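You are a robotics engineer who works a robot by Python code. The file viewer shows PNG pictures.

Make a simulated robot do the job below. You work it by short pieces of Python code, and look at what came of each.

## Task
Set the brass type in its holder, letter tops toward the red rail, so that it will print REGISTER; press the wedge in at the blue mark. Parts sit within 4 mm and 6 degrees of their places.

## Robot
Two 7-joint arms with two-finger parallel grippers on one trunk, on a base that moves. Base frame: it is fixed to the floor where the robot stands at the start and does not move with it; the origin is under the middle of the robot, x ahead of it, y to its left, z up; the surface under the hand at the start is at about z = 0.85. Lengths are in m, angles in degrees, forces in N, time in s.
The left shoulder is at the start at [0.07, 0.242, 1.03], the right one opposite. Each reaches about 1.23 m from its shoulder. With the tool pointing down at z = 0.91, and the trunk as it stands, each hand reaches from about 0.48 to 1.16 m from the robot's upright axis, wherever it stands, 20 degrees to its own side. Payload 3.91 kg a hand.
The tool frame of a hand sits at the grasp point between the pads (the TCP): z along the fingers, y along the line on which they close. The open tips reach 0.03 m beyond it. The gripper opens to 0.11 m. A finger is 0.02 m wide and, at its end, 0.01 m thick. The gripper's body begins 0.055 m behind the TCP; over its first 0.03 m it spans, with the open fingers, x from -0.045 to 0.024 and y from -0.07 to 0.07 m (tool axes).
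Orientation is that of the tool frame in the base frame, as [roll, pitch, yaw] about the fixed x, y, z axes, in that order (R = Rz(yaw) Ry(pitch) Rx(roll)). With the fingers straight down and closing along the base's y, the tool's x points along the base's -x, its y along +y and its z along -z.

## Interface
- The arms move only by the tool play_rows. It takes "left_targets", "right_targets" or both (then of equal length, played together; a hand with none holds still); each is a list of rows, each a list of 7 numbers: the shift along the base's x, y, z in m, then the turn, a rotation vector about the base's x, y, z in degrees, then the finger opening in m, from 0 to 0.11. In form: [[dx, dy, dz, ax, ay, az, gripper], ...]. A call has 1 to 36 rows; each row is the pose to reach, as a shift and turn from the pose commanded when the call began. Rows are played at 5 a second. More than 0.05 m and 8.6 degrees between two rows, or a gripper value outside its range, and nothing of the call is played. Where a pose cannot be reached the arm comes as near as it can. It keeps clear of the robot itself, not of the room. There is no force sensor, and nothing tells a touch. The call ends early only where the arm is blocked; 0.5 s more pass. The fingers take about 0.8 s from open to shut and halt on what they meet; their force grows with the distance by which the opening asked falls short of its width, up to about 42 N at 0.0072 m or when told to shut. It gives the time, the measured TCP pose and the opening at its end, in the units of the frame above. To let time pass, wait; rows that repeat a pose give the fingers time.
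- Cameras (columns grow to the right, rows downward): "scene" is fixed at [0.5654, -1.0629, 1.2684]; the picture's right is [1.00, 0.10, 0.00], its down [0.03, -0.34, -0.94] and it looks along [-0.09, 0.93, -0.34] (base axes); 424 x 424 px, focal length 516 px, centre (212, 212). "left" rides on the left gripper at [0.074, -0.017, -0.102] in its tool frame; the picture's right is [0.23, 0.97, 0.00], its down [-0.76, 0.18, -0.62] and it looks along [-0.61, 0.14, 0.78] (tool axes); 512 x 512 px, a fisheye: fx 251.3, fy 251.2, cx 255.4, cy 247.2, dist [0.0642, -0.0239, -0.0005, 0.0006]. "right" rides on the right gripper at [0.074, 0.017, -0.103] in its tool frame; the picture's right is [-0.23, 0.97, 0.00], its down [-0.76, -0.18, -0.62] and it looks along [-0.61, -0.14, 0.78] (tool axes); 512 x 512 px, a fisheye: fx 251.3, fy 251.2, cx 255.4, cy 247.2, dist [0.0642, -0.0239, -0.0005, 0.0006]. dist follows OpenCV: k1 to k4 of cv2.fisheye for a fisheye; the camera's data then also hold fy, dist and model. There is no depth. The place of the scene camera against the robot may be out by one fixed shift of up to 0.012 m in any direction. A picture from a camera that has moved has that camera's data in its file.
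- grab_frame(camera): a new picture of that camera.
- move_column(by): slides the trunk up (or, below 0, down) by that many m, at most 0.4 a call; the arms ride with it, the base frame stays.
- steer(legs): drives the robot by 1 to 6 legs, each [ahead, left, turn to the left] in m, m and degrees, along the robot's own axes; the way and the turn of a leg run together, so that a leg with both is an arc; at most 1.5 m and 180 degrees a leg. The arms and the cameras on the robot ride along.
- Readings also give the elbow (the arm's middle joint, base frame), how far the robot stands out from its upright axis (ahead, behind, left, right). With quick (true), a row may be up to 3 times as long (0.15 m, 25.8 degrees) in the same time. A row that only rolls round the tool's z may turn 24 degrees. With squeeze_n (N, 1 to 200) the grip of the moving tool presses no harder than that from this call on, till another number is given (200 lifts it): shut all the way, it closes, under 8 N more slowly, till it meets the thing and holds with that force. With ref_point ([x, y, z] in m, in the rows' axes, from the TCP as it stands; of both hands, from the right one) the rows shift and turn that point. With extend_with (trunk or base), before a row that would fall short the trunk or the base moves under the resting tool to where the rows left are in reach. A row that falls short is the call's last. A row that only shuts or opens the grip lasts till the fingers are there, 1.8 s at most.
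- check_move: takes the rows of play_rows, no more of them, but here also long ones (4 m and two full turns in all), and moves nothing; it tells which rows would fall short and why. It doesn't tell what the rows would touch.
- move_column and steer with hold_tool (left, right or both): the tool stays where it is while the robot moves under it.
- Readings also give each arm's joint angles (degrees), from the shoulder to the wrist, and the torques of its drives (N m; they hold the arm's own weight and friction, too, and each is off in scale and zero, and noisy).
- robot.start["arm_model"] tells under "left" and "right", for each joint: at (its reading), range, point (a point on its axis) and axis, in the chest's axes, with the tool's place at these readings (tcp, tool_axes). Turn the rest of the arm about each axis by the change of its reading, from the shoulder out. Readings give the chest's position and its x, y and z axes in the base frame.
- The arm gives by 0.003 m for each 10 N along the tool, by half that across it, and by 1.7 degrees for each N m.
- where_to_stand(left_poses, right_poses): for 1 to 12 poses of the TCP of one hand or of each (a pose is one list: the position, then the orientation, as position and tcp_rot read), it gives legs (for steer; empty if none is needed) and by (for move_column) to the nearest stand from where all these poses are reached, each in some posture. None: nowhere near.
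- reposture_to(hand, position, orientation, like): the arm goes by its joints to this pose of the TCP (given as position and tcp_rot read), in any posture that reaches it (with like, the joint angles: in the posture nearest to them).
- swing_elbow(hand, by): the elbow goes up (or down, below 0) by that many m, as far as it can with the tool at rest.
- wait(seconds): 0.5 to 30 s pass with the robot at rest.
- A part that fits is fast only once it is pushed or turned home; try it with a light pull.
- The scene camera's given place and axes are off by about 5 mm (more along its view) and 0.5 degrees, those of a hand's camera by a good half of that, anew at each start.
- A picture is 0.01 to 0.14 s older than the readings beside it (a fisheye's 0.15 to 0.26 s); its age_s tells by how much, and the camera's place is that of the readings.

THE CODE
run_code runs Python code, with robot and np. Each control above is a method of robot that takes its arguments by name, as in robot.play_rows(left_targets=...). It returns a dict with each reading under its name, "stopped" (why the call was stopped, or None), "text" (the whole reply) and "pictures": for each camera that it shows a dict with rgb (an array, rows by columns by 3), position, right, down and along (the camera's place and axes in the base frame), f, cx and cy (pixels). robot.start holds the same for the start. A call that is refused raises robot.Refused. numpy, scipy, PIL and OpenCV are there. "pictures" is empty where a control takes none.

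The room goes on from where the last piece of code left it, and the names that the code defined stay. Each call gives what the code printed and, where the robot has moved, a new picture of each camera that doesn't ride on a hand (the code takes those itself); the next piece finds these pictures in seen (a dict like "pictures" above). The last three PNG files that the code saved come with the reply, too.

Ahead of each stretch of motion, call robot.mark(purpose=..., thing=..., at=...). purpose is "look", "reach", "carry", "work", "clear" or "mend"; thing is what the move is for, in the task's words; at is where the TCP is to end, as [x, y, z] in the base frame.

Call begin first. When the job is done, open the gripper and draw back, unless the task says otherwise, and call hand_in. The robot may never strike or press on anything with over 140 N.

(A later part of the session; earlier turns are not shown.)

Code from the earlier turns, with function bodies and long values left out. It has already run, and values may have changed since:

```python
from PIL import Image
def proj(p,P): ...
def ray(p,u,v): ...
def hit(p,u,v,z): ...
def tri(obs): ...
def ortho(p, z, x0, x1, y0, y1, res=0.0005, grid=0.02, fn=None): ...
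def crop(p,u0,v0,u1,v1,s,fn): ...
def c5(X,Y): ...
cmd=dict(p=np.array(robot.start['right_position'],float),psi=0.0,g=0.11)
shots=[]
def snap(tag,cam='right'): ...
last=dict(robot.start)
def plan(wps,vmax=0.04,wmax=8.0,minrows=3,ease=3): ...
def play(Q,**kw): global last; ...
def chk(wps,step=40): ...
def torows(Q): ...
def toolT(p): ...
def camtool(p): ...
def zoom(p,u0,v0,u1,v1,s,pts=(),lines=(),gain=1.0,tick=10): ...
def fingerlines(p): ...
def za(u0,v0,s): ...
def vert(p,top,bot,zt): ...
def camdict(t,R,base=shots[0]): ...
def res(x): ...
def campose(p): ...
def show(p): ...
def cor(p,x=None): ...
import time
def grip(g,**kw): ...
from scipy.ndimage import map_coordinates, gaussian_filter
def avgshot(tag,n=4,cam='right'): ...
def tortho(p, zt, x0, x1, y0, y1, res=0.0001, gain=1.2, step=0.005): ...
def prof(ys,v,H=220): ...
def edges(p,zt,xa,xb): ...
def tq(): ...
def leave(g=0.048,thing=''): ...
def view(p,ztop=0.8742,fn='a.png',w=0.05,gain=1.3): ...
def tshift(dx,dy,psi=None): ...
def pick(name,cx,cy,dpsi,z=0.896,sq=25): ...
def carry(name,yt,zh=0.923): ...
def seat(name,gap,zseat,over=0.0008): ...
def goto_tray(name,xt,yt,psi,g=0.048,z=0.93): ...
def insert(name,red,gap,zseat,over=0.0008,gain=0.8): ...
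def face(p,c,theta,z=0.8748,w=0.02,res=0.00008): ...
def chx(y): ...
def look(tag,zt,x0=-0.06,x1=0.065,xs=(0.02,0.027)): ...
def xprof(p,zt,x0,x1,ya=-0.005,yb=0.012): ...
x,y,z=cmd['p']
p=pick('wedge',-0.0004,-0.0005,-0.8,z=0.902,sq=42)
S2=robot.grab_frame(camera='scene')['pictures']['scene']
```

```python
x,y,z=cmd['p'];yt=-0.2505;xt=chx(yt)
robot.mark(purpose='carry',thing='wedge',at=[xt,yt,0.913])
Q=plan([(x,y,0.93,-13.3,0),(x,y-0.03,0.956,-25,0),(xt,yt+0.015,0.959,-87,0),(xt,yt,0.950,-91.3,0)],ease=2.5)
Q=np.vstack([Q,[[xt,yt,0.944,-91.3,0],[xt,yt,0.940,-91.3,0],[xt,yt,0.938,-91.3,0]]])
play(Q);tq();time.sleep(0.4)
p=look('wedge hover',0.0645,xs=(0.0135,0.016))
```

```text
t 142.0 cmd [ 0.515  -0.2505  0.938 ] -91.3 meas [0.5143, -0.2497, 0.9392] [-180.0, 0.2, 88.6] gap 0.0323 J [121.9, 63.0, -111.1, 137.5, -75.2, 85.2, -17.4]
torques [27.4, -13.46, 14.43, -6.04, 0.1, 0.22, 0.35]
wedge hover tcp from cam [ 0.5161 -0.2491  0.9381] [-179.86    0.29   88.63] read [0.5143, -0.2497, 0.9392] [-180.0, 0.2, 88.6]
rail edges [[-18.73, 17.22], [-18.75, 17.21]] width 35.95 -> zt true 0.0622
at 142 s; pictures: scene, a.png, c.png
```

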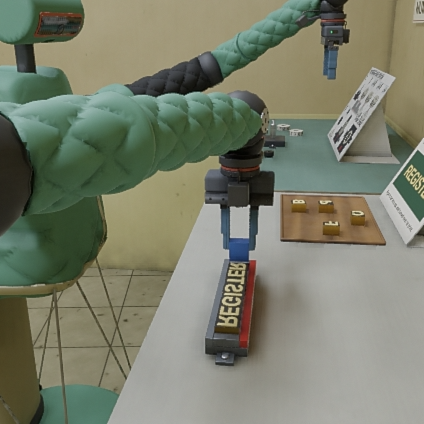

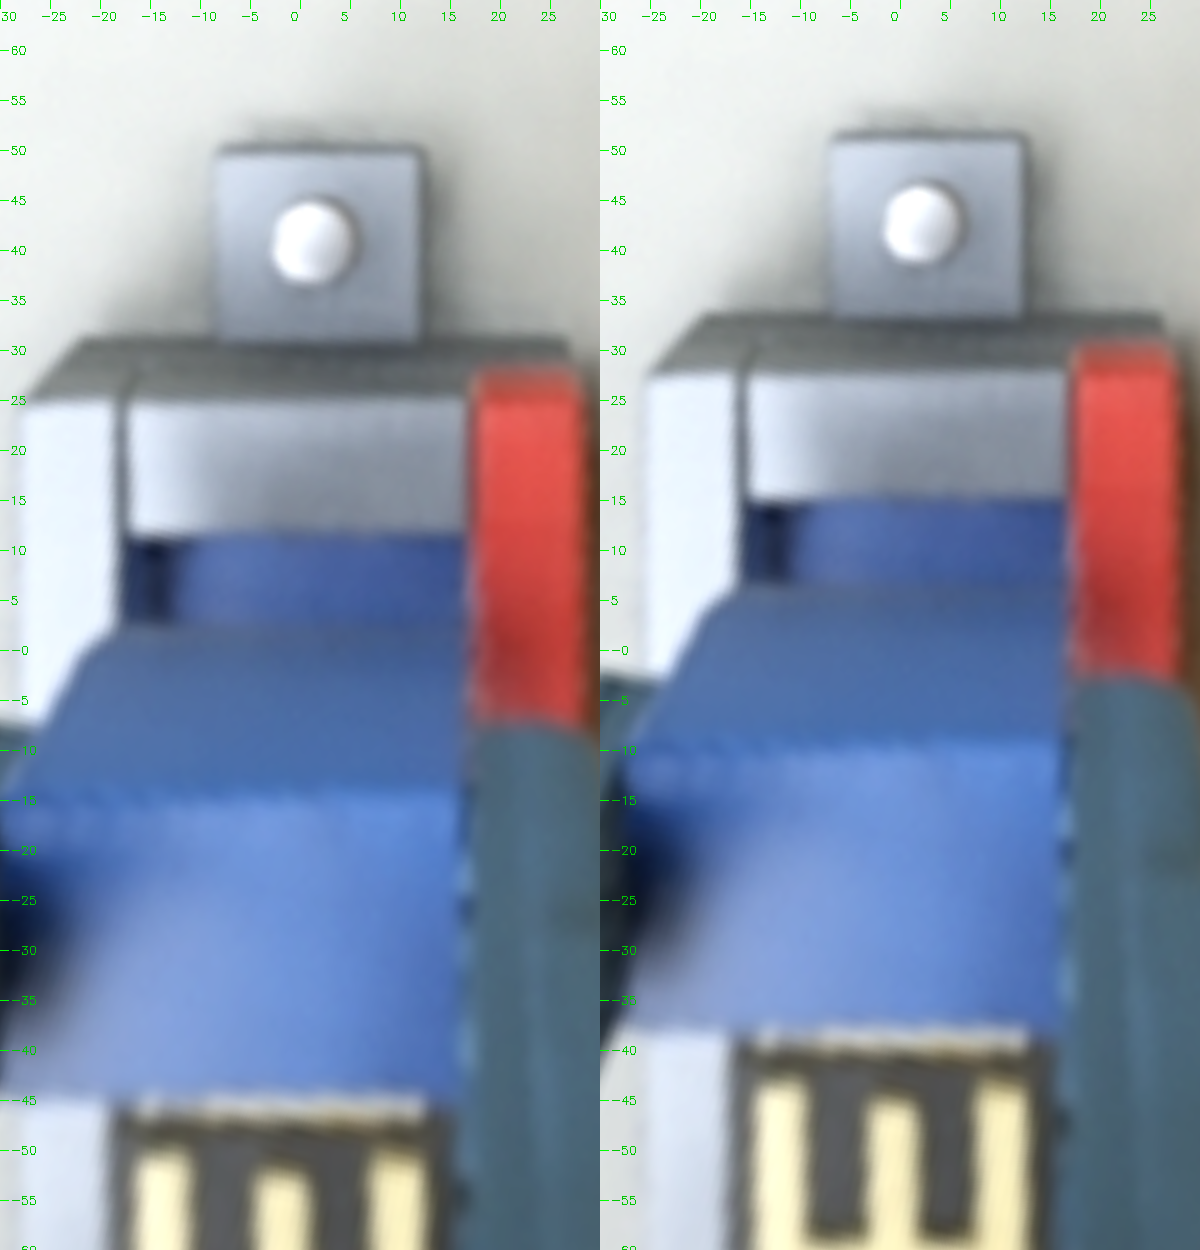

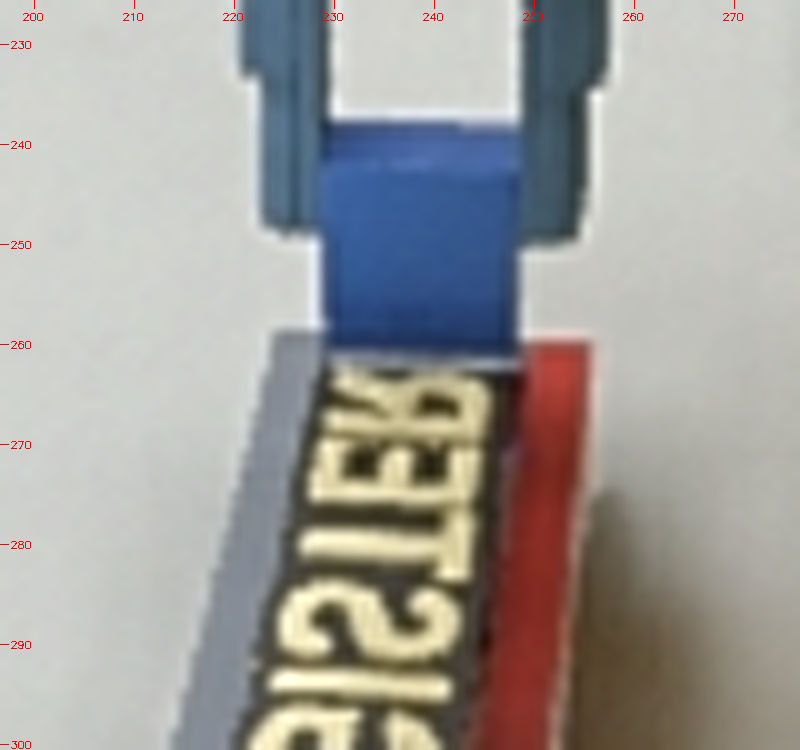

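```python
x,y,z=cmd['p'];x-=0.0006;y-=0.0008
play([[x,y,zz,-91.3,0] for zz in (0.935,0.930,0.925,0.921,0.918,0.916)]);tq();time.sleep(0.4)
T0=np.array(last['right_joint torques'])
p=look('wedge in',0.043,x0=-0.06,x1=0.04,xs=(0.0135,0.016))
```

```text
t 143.5 cmd [ 0.5144 -0.2513  0.916 ] -91.3 meas [0.5149, -0.2489, 0.9182] [179.9, 0.2, 88.6] gap 0.0323 J [119.9, 63.1, -111.8, 138.1, -77.8, 84.0, -16.8]
torques [28.26, -12.05, 14.58, -3.48, 0.05, 0.43, 0.48]
wedge in tcp from cam [ 0.5145 -0.249   0.9167] [-179.92    0.19   88.67] read [0.5149, -0.2489, 0.9182] [179.9, 0.2, 88.6]
rail edges [[-17.78, 17.92], [-17.77, 17.93]] width 35.7 -> zt true 0.042
at 144 s; pictures: scene, a.png, c.png
```

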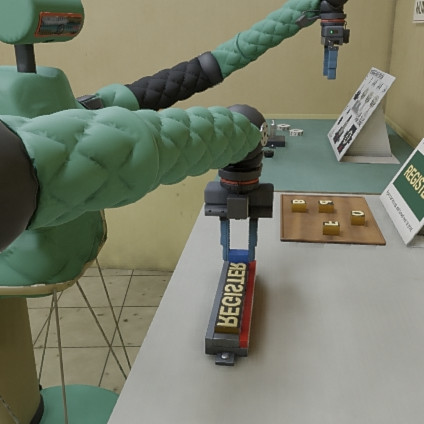

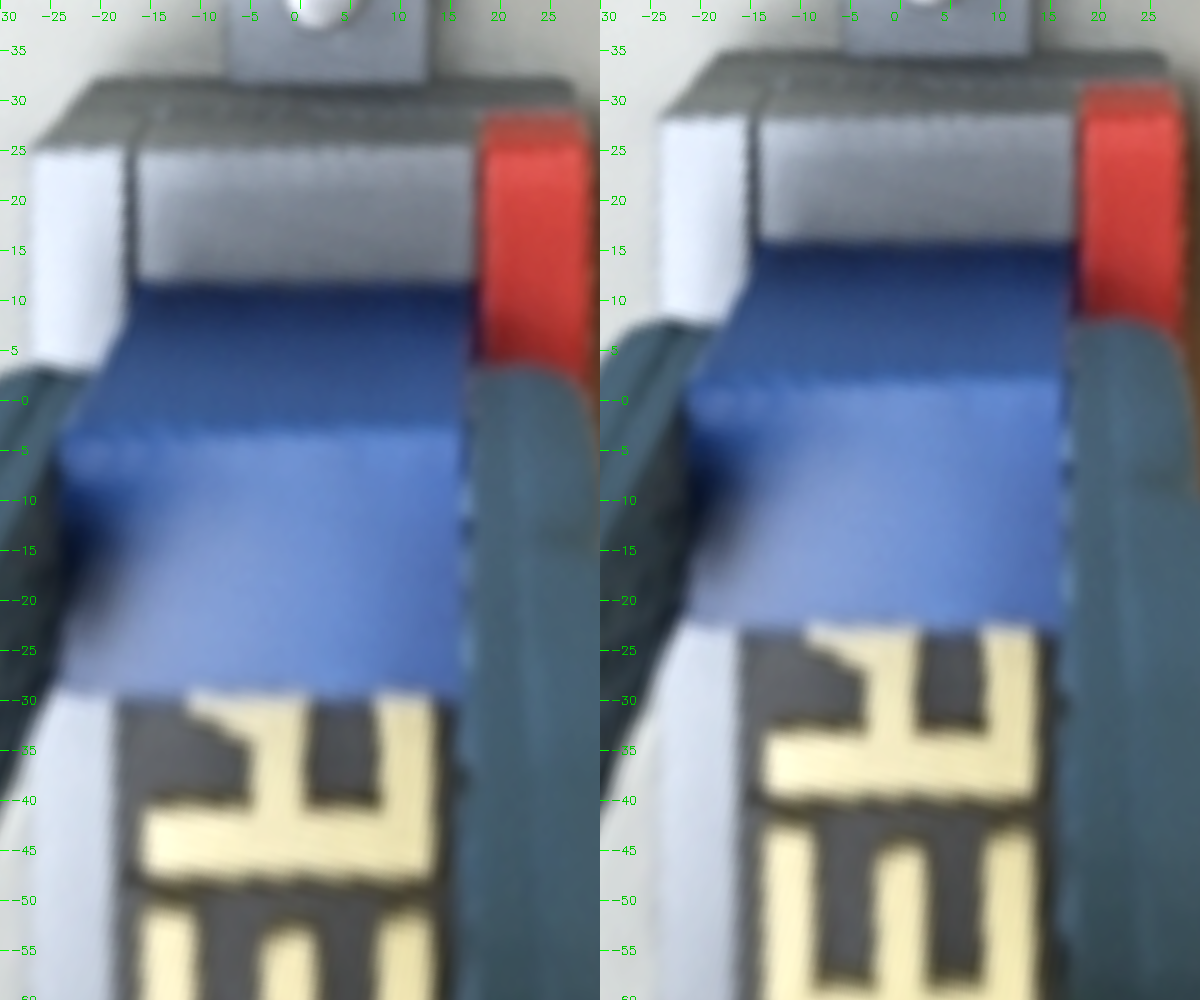

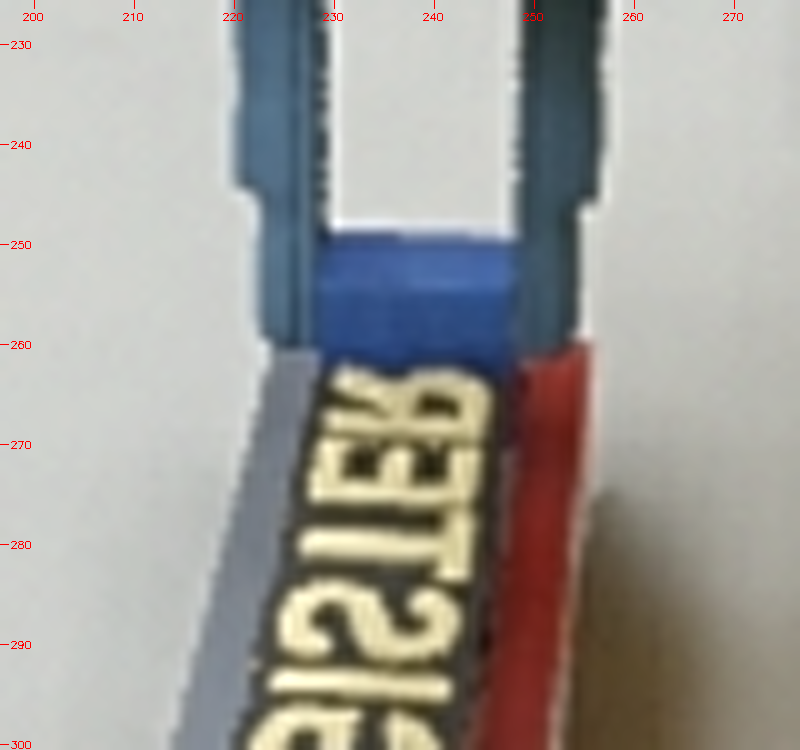

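```python
x,y,z=cmd['p']
robot.mark(purpose='work',thing='wedge',at=[x,y,0.9125])
play([[x,y-0.0003,zz,-91.3,0] for zz in (0.9135,0.911,0.9085,0.906,0.9045,0.9045,0.9045)]);tq();time.sleep(0.4)
print('dT',np.round(np.array(last['right_joint torques'])-T0,2))
p=look('wedge pressed',0.039,x0=-0.06,x1=0.04,xs=(0.0135,0.016))
Image.fromarray(np.hstack([tortho(s,0.017,-0.03,0.035,-0.03,0.03,0.0001,1.2)[0] for s in (shots[-2],p)])).save('b.png')
```

```text
t 145.0 cmd [ 0.5144 -0.2516  0.9045] -91.3 meas [0.5146, -0.2495, 0.915] [-179.9, -0.2, 88.6] gap 0.0323 J [120.8, 63.3, -112.8, 137.8, -77.3, 83.4, -17.5]
torques [17.2, -10.97, 3.14, -2.45, -0.13, 1.42, 0.37]
dT [-11.06   1.08 -11.44   1.03  -0.18   0.99  -0.11]
wedge pressed tcp from cam [ 0.5153 -0.2496  0.915 ] [-179.83    0.     88.69] read [0.5146, -0.2495, 0.915] [-179.9, -0.2, 88.6]
rail edges [[-17.93, 17.51], [-17.93, 17.5]] width 35.44 -> zt true 0.0391
at 145 s; pictures: scene, a.png, c.png, b.png
```

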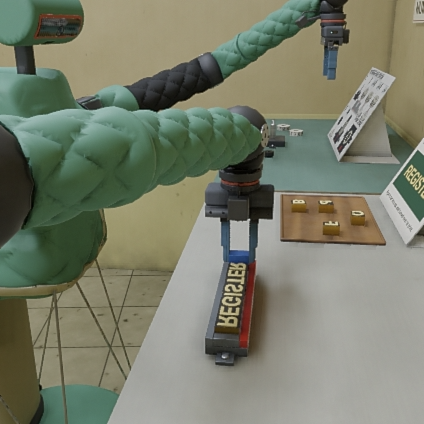

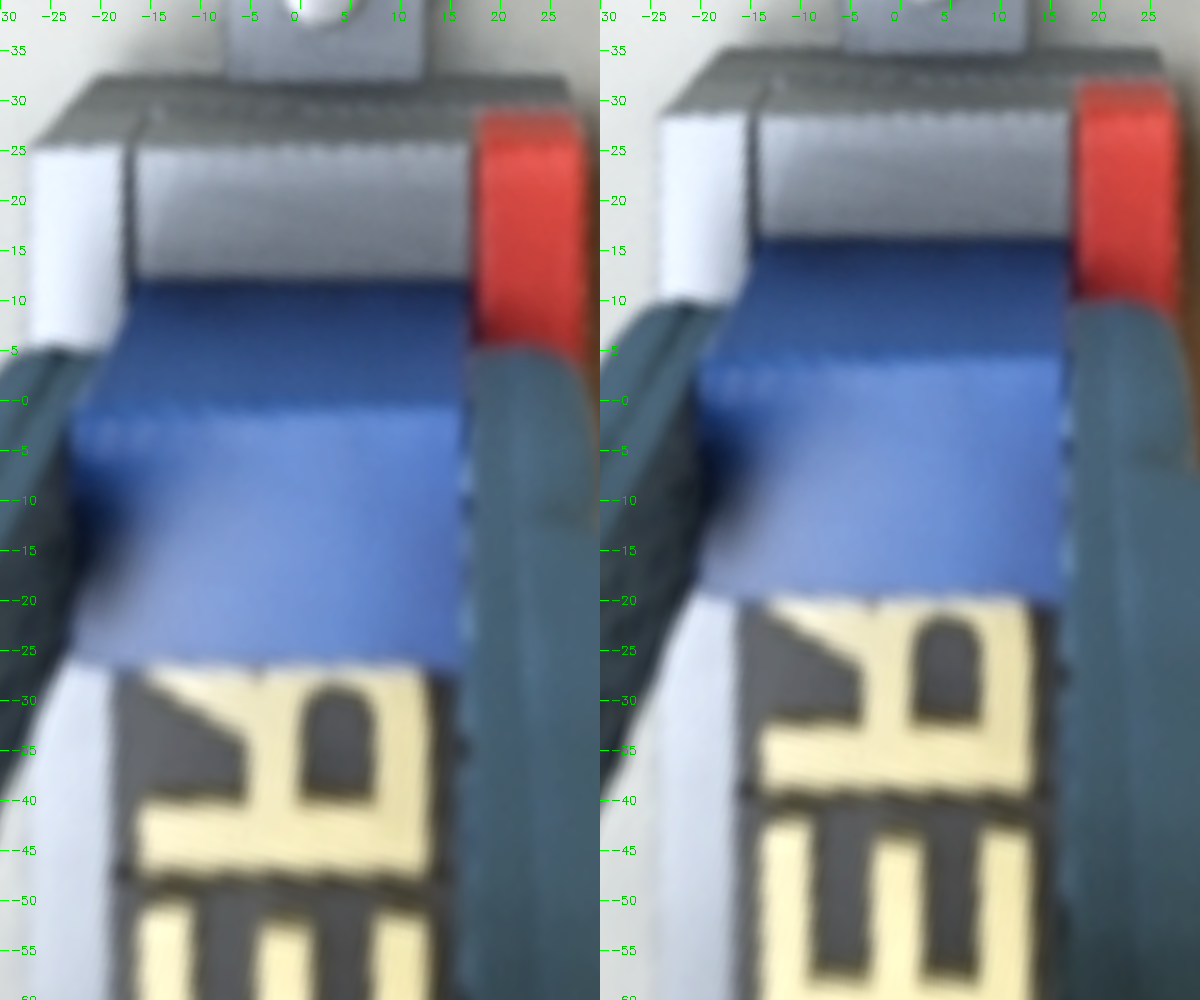

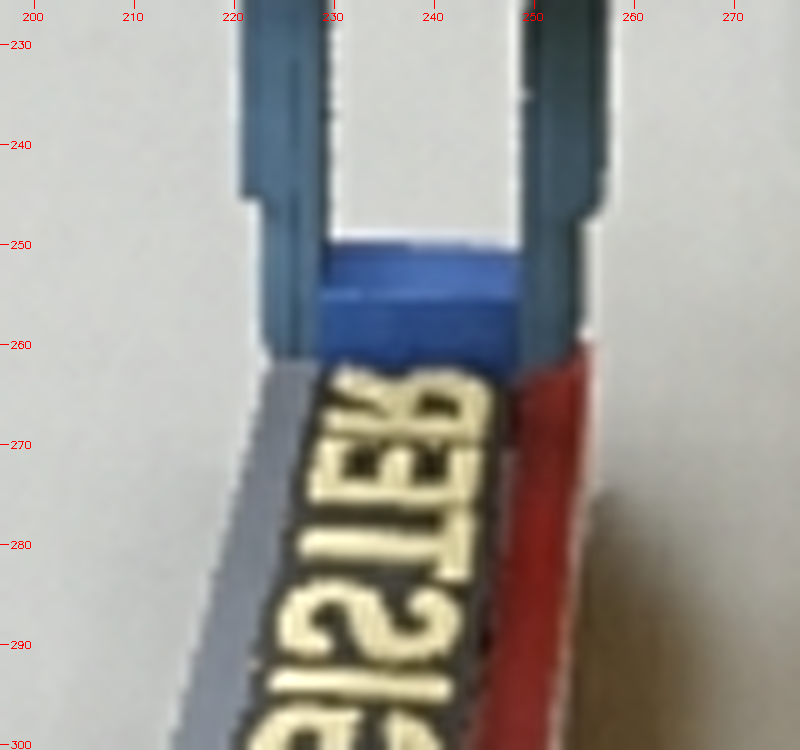

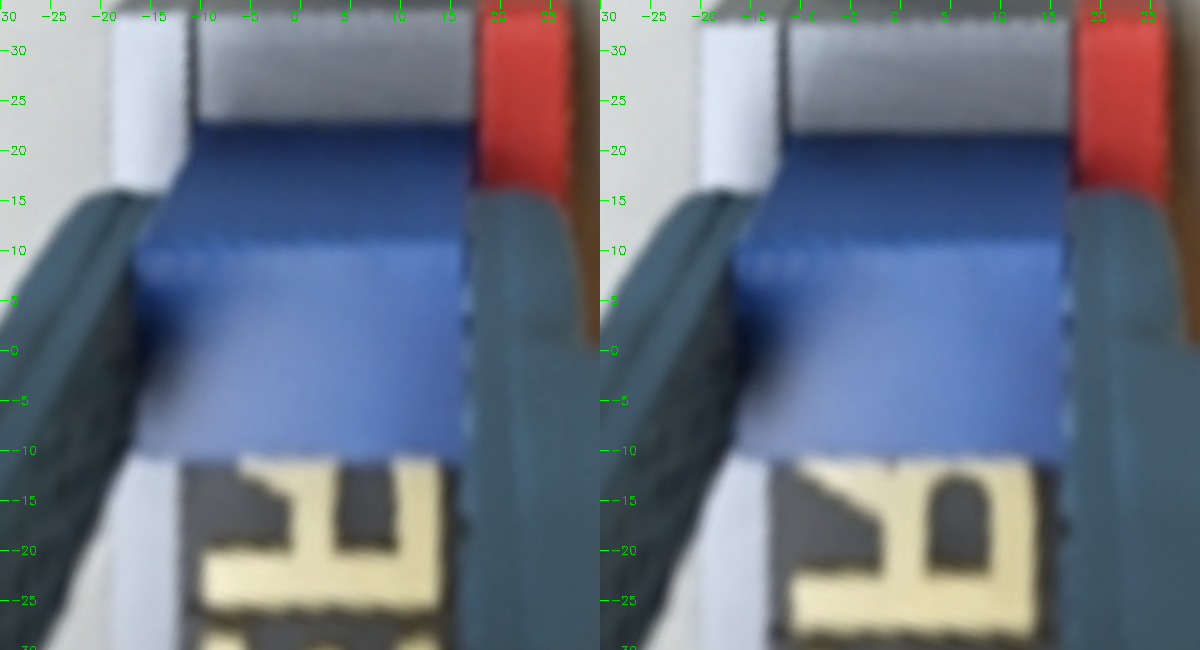

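```python
x,y,z=cmd['p']
play([[x,y,zz,-91.3,0] for zz in (0.9025,0.9005,0.899,0.898,0.898,0.898)]);tq();time.sleep(0.4)
print('dT',np.round(np.array(last['right_joint torques'])-T0,2))
pp=p
p=look('wedge pressed2',0.039,x0=-0.06,x1=0.04,xs=(0.0135,0.016))
Image.fromarray(np.hstack([tortho(s,0.017,-0.035,0.035,-0.03,0.03,0.0001,1.2)[0] for s in (pp,p)])).save('b.png')
```

```text
t 146.3 cmd [ 0.5144 -0.2516  0.898 ] -91.3 meas [0.5147, -0.2494, 0.9149] [180.0, -0.1, 88.6] gap 0.0323 J [120.5, 63.1, -112.6, 137.6, -77.5, 83.4, -17.5]
torques [9.54, -13.31, -1.06, -1.24, -0.73, -0.16, 0.48]
dT [-18.72  -1.26 -15.64   2.24  -0.78  -0.59   0.  ]
wedge pressed2 tcp from cam [ 0.5153 -0.2495  0.9148] [-1.7994e+02  7.0000e-02  8.8690e+01] read [0.5147, -0.2494, 0.9149] [180.0, -0.1, 88.6]
rail edges [[-18.03, 17.41], [-18.0, 17.41]] width 35.43 -> zt true 0.0391
at 146 s; pictures: scene, a.png, c.png, b.png
```

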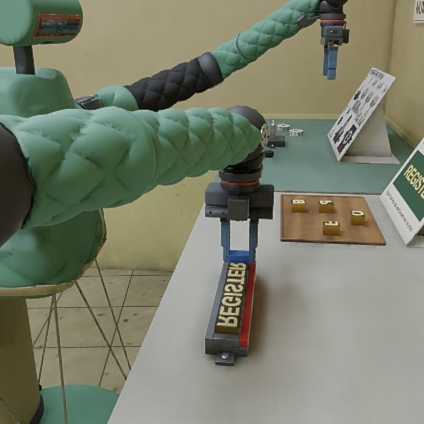

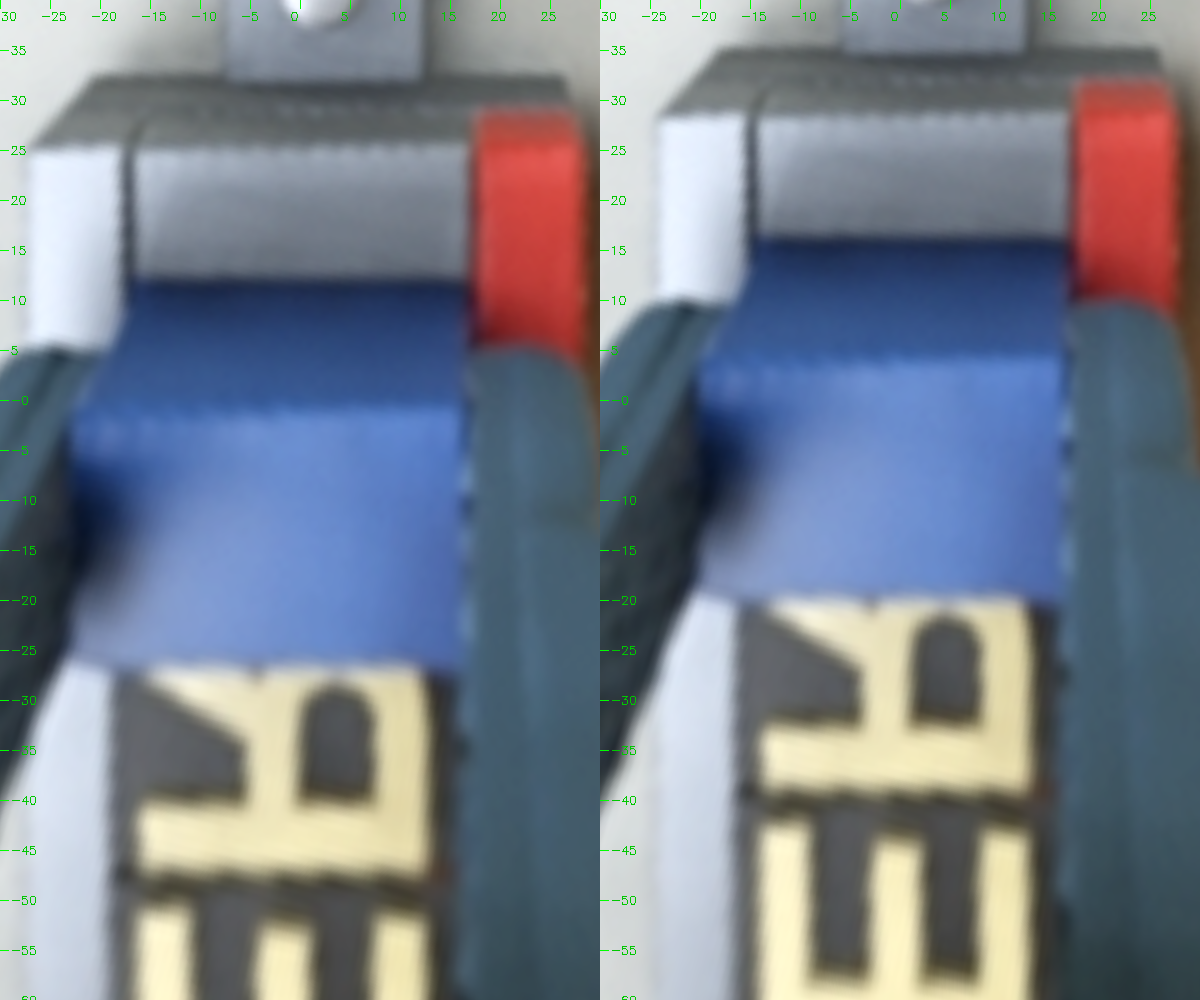

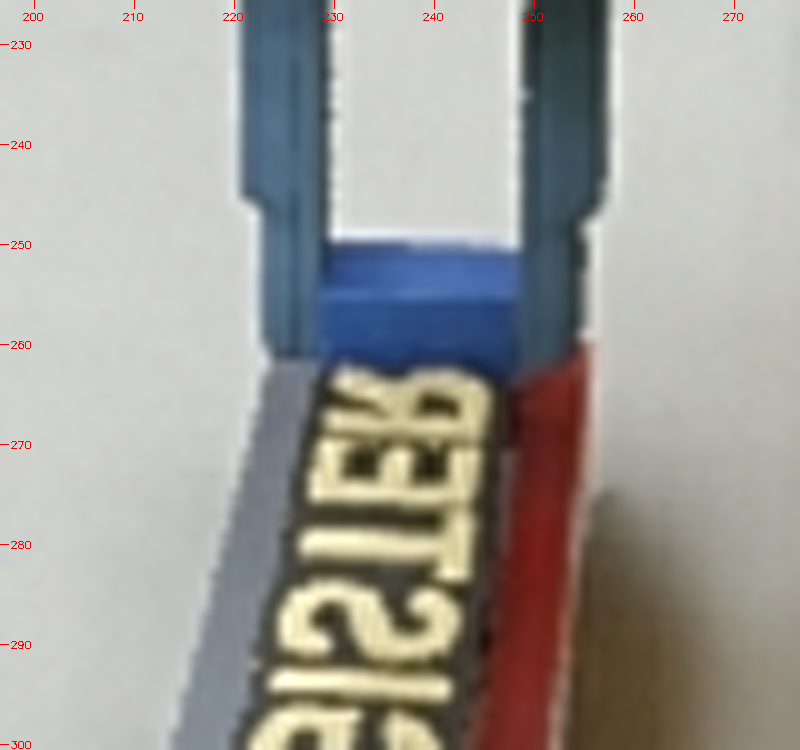

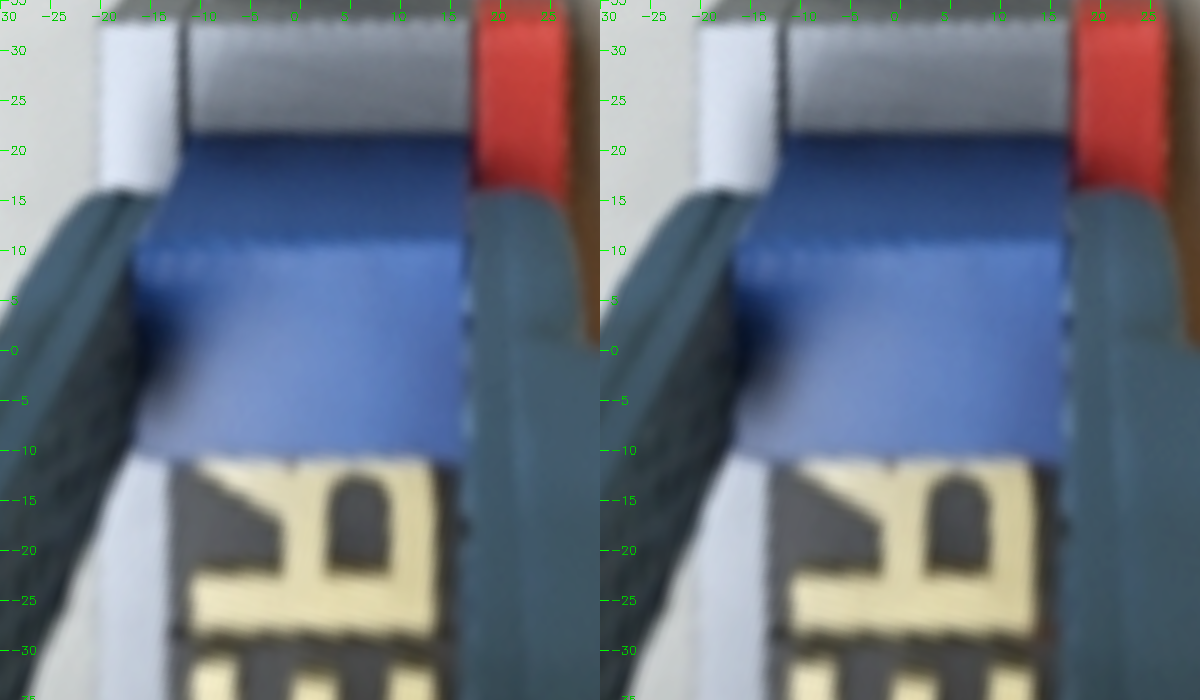

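```python
x,y,z=cmd['p']
play([[x,y,zz,-91.3,0] for zz in (0.902,0.908,0.913,0.9155,0.9170,0.9172,0.9172,0.9172)]);tq();time.sleep(0.4)
print('dT',np.round(np.array(last['right_joint torques'])-T0,2))
pp=p
p=look('wedge pulled',0.039,x0=-0.06,x1=0.04,xs=(0.0135,0.016))
Image.fromarray(np.hstack([tortho(s,0.017,-0.035,0.035,-0.03,0.03,0.0001,1.2)[0] for s in (pp,p)])).save('b.png')
```

```text
t 148.0 cmd [ 0.5144 -0.2516  0.9172] -91.3 meas [0.5141, -0.2512, 0.918] [-179.6, -0.2, 88.6] gap 0.0323 J [120.6, 63.5, -112.0, 137.8, -76.9, 83.9, -17.6]
torques [28.61, -12.33, 13.64, -5.7, -0.36, 0.9, 0.46]
dT [ 0.35 -0.28 -0.94 -2.22 -0.41  0.47 -0.02]
wedge pulled tcp from cam [ 0.5157 -0.2516  0.9184] [-179.69   -0.3    88.63] read [0.5141, -0.2512, 0.918] [-179.6, -0.2, 88.6]
rail edges [[-17.41, 17.23], [-17.43, 17.29]] width 34.68 -> zt true 0.0421
at 148 s; pictures: scene, a.png, c.png, b.png
```

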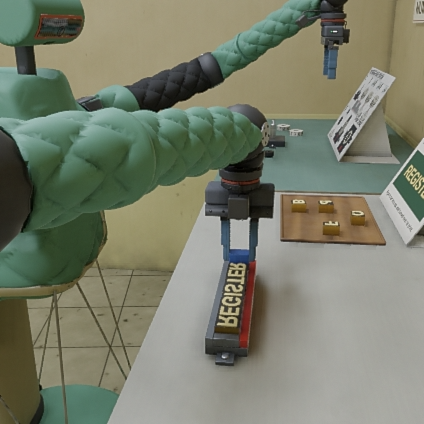

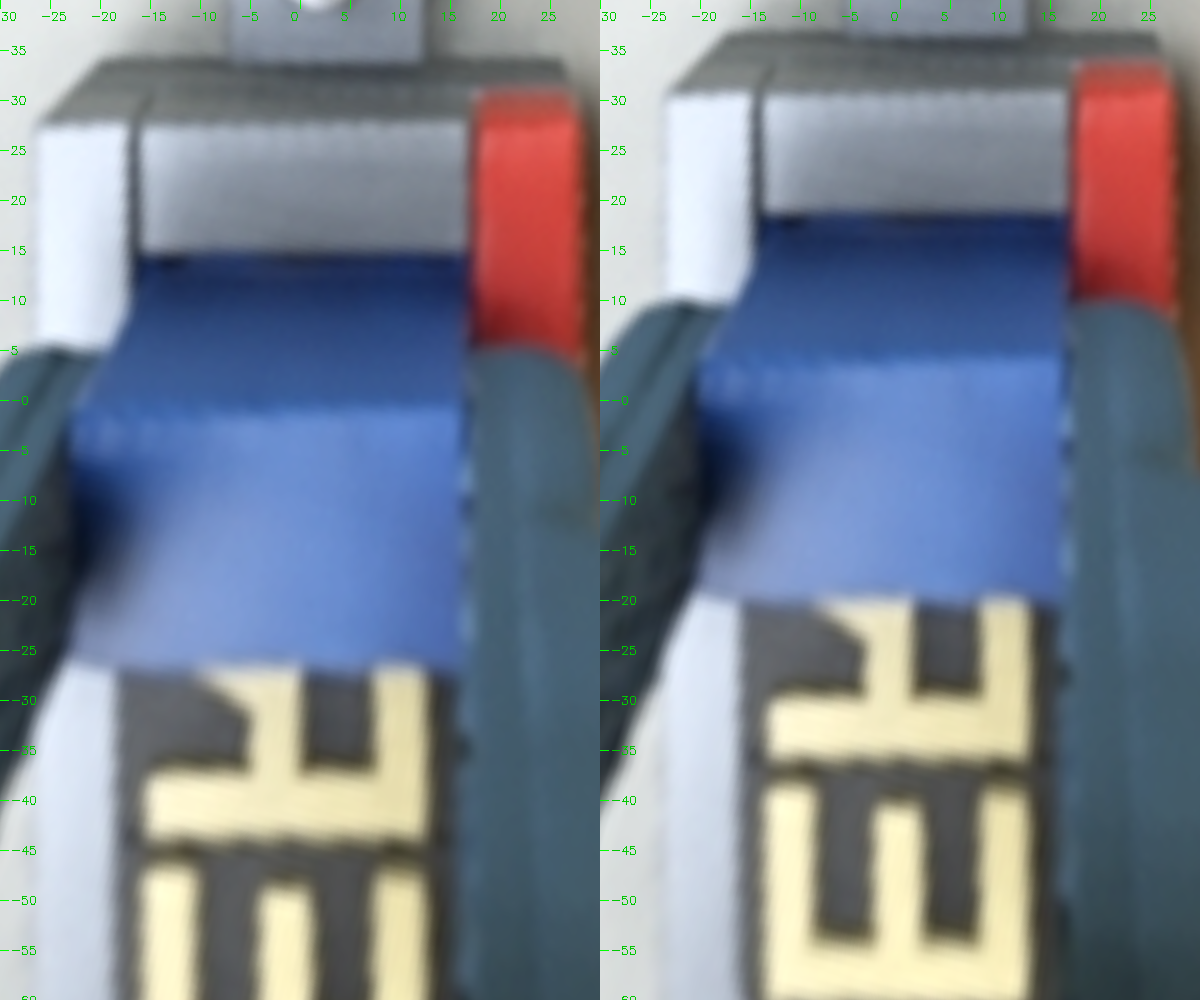

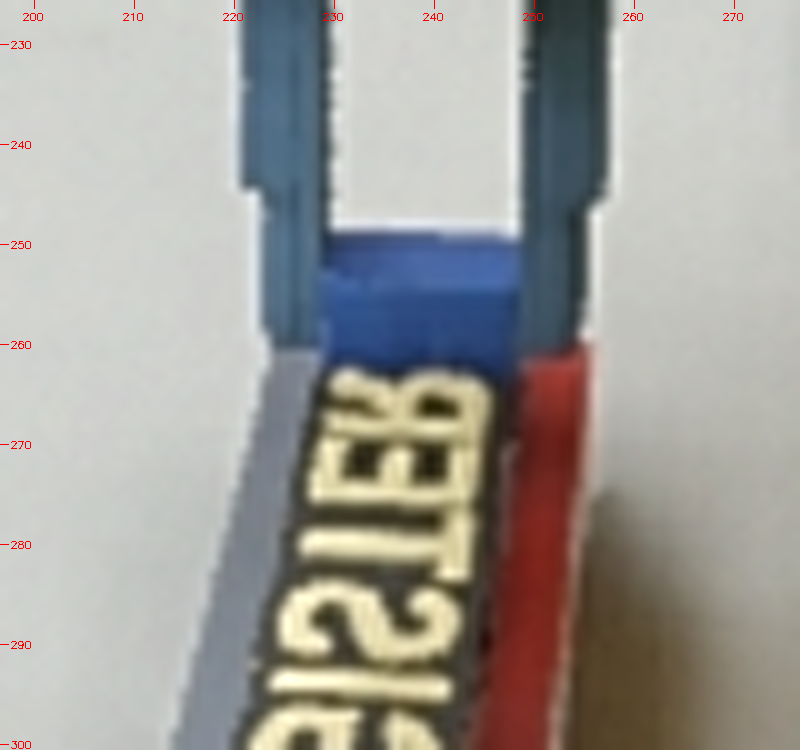

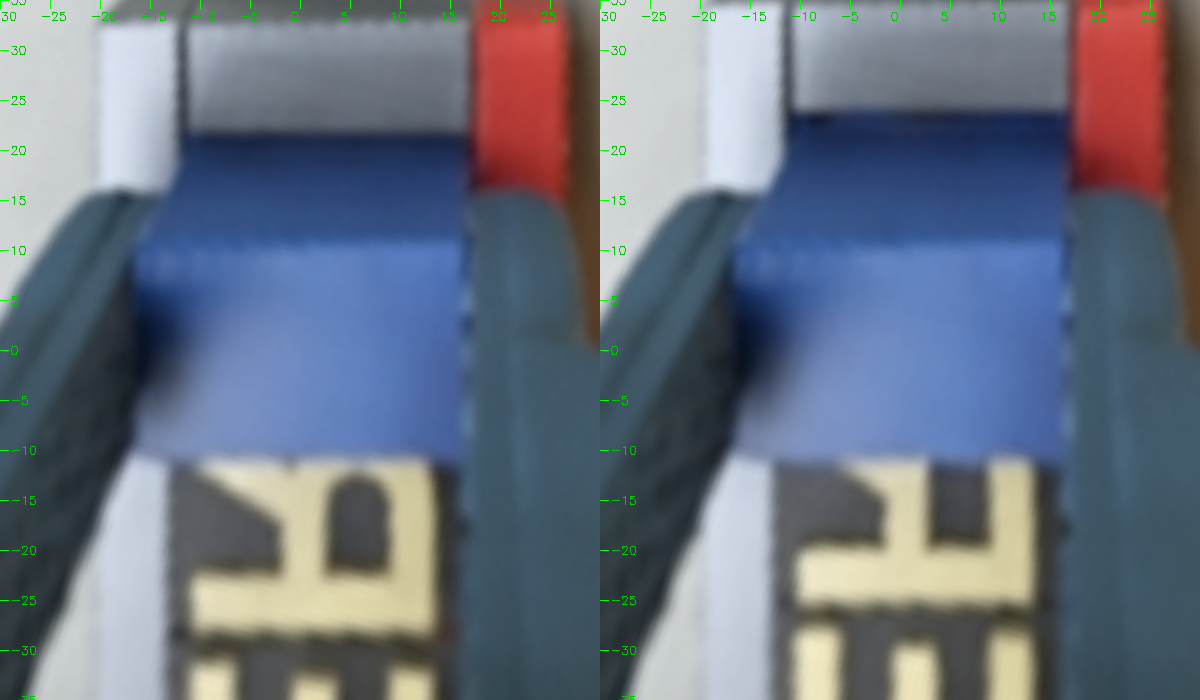

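```python
SH={s['tag']:s for s in shots}
tags=['type R (last) seated','R last free','wedge hover','wedge in','wedge pressed','wedge pressed2','wedge pulled']
zts=[0.0317,0.0323,0.064,0.0435,0.0405,0.0405,0.0436]
def crossings(xs,v,thr):
    i=np.where((v[:-1]-thr)*(v[1:]-thr)<0)[0];return np.round((xs[i]+(thr-v[i])/(v[i+1]-v[i])*(xs[i+1]-xs[i]))*1000,2)
ims=[]
for t,zt in zip(tags,zts):
    s=SH[t]
    xs,v=xprof(s,zt,0.0,0.06,-0.01,0.0)
    g=np.gradient(gaussian_filter(v[:,0],3));i=g.argmax();wall=xs[i]
    im,raw,X,Y=tortho(s,zt,wall+0.003,wall+0.011,-0.035,0.035,0.0001,1.0)
    vv=gaussian_filter(raw.mean(0),(3,0))
    gr=np.gradient(vv[:,0]-vv[:,1]);gb=np.gradient(vv[:,2])
    m=Y>0.024;ro=Y[m][gr[m].argmin()]
    m=(Y>0.012)&(Y<0.022);ri=Y[m][gr[m].argmax()]
    m=(Y>-0.02)&(Y<-0.014);seam=Y[m][vv[m,1].argmin()]
    m=(Y<-0.024);go=Y[m][gb[m].argmax()]
    xs2,v2=xprof(s,zt-0.0105,-0.075,0.0,-0.0065,-0.0055)
    print(t,'wall',round(wall*1000,1),'y',np.round(np.array([go,seam,ri,ro])*1000,1),'w',round((ro-go)*1000,2),round((ro-seam)*1000,2),'glyph',crossings(xs2,v2[:,0],115))
    ims.append(tortho(s,zt-0.0105,wall-0.095,wall+0.02,-0.03,0.03,0.0003,1.2,step=0.01)[0][:383])
Image.fromarray(np.hstack(ims)).save('a.png')
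```

```text
type R (last) seated wall 39.2 y [-26.6 -17.   17.9  28.9] w 55.5 45.9 glyph [-55.05 -47.95 -36.93 -30.51 -12.11  -5.96]
R last free wall 36.9 y [-26.5 -16.8  18.1  29.2] w 55.7 46.0 glyph [-57.05 -50.16 -39.54 -32.92 -13.55  -7.33]
wedge hover wall 51.0 y [-29.6 -14.1  13.4  26. ] w 55.6 40.1 glyph [-64.83 -57.83 -38.71 -36.24]
wedge in wall 51.2 y [-30.7 -15.1  14.5  28.3] w 59.0 43.4 glyph [-65.17 -57.94 -39.39 -32.78 -25.4  -21.87]
wedge pressed wall 11.7 y [-27.2 -17.4  17.5  28.7] w 55.9 46.1 glyph [-58.18 -39.25 -32.84 -25.97 -19.58]
wedge pressed2 wall 11.7 y [-27.4 -17.5  17.4  28.5] w 55.9 46.0 glyph [-65.53 -58.28 -39.17 -33.02 -26.   -19.71]
wedge pulled wall 13.0 y [-27.5 -17.7  17.3  28.4] w 55.9 46.1 glyph [-64.39 -57.72 -38.98 -32.34 -25.46 -22.03]
at 148 s; pictures: a.png
```

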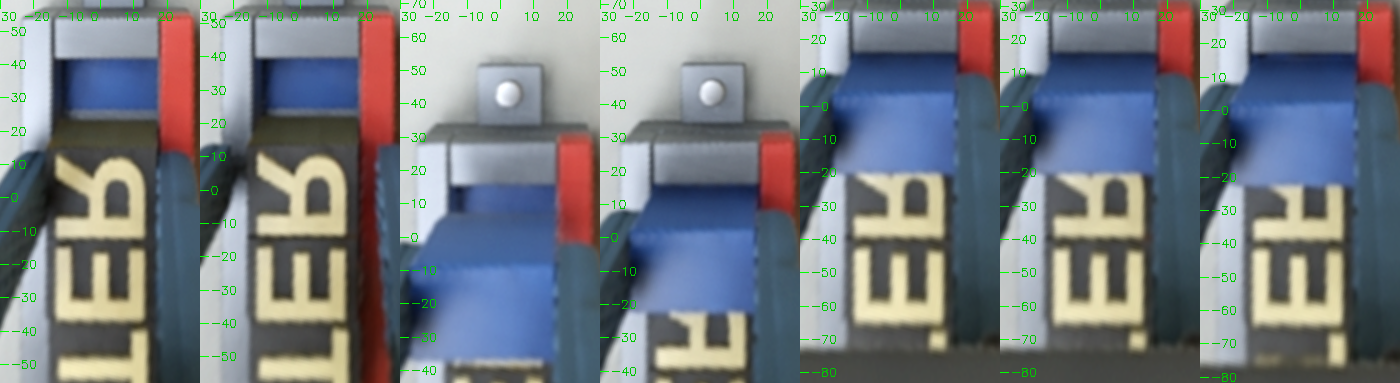

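```python
x,y,z=cmd['p']
robot.mark(purpose='mend',thing='wedge',at=[x,-0.2512,0.934])
play([[x,yy,zz,-91.3,0] for yy,zz in ((-0.2512,0.920),(-0.2510,0.925),(-0.2510,0.930),(-0.2510,0.933),(-0.2510,0.934),(-0.2510,0.934))]);tq();time.sleep(0.4)
p=look('wedge lifted',0.060,x0=-0.06,x1=0.04,xs=(0.0155,0.018))
Image.fromarray(np.hstack([tortho(s,0.017,-0.02,0.04,-0.03,0.03,0.0001,1.5)[0] for s in (SH['grip wedge'],p)])).save('b.png')
```

```text
t 149.3 cmd [ 0.5144 -0.251   0.934 ] -91.3 meas [0.5152, -0.2514, 0.9347] [-179.8, 0.0, 88.7] gap 0.0323 J [121.8, 63.4, -111.5, 137.6, -75.5, 84.8, -17.7]
torques [28.51, -12.59, 15.32, -4.66, 0.04, 0.4, 0.58]
wedge lifted tcp from cam [ 0.5159 -0.252   0.9338] [-1.7978e+02 -6.0000e-02  8.8770e+01] read [0.5152, -0.2514, 0.9347] [-179.8, 0.0, 88.7]
rail edges [[-18.09, 18.19], [-18.11, 18.19]] width 36.29 -> zt true 0.0563
at 149 s; pictures: scene, a.png, c.png, b.png
```

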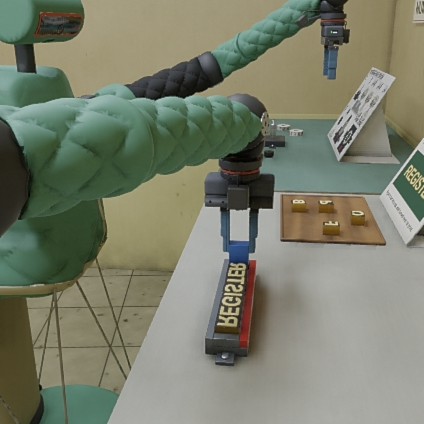

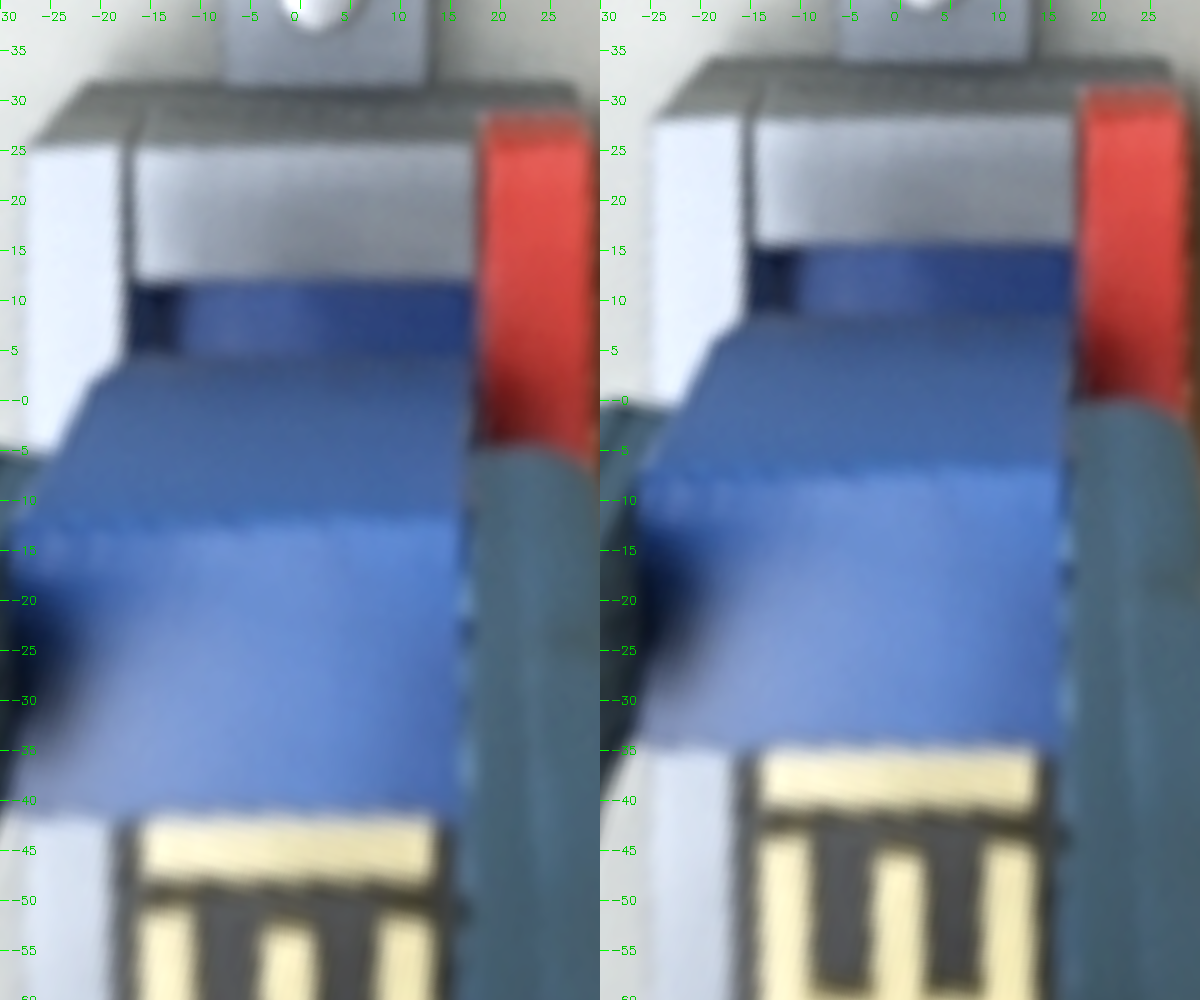

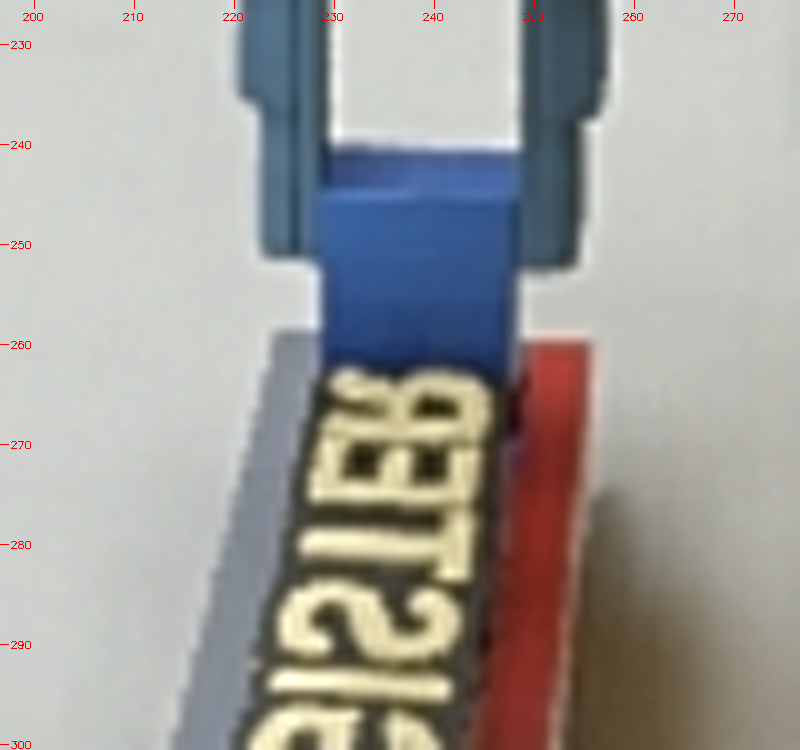

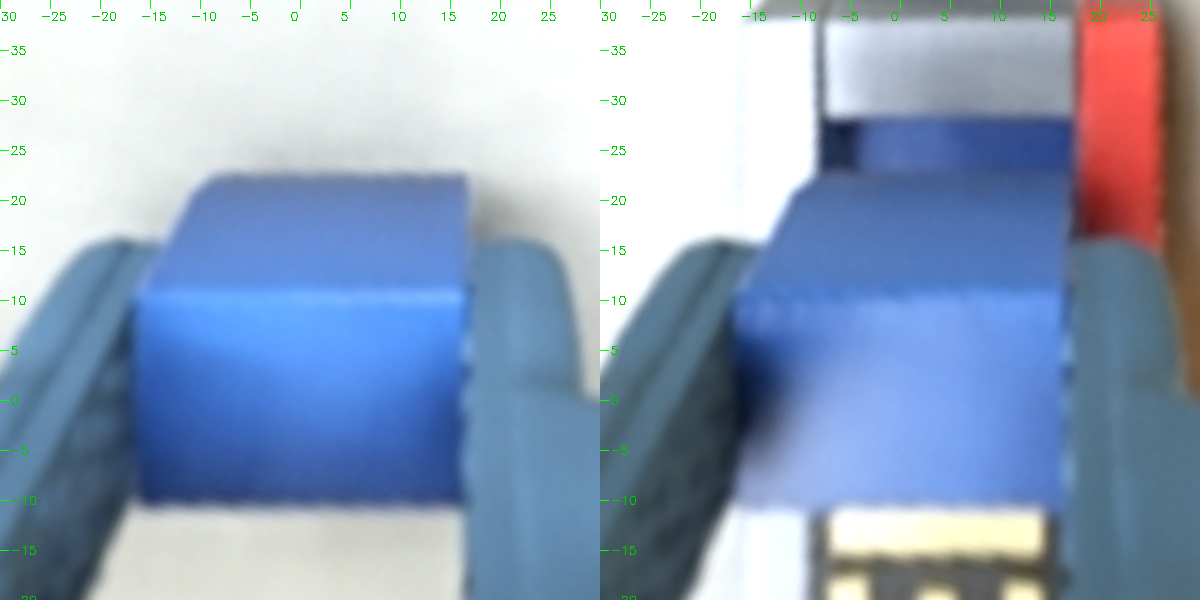

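```python
x=0.5142;y=-0.2525
robot.mark(purpose='work',thing='wedge',at=[x,y,0.9125])
play([[x,yy,zz,-91.3,0] for yy,zz in ((-0.2515,0.931),(-0.252,0.926),(y,0.921),(y,0.917),(y,0.9135),(y,0.910),(y,0.907),(y,0.9045),(y,0.9035),(y,0.9035),(y,0.9035))]);tq();time.sleep(0.4)
print('dT',np.round(np.array(last['right_joint torques'])-T0,2))
p=look('wedge pressed3',0.039,x0=-0.06,x1=0.04,xs=(0.0155,0.018))
Image.fromarray(np.hstack([tortho(s,0.017,-0.035,0.035,-0.03,0.03,0.0001,1.2)[0] for s in (SH['wedge pressed2'],p)])).save('b.png')
```

```text
t 151.6 cmd [ 0.5142 -0.2525  0.9035] -91.3 meas [0.5152, -0.2509, 0.9153] [180.0, -0.3, 88.7] gap 0.0323 J [119.5, 63.5, -112.0, 137.8, -78.0, 83.5, -17.5]
torques [13.56, -8.5, 0.76, -4.08, -0.72, 1.18, 0.39]
dT [-14.7    3.55 -13.82  -0.6   -0.77   0.75  -0.09]
wedge pressed3 tcp from cam [ 0.5164 -0.2501  0.9157] [-1.7994e+02 -1.2000e-01  8.8870e+01] read [0.5152, -0.2509, 0.9153] [180.0, -0.3, 88.7]
rail edges [[-17.98, 17.49], [-17.97, 17.49]] width 35.46 -> zt true 0.039
at 152 s; pictures: scene, a.png, c.png, b.png
```

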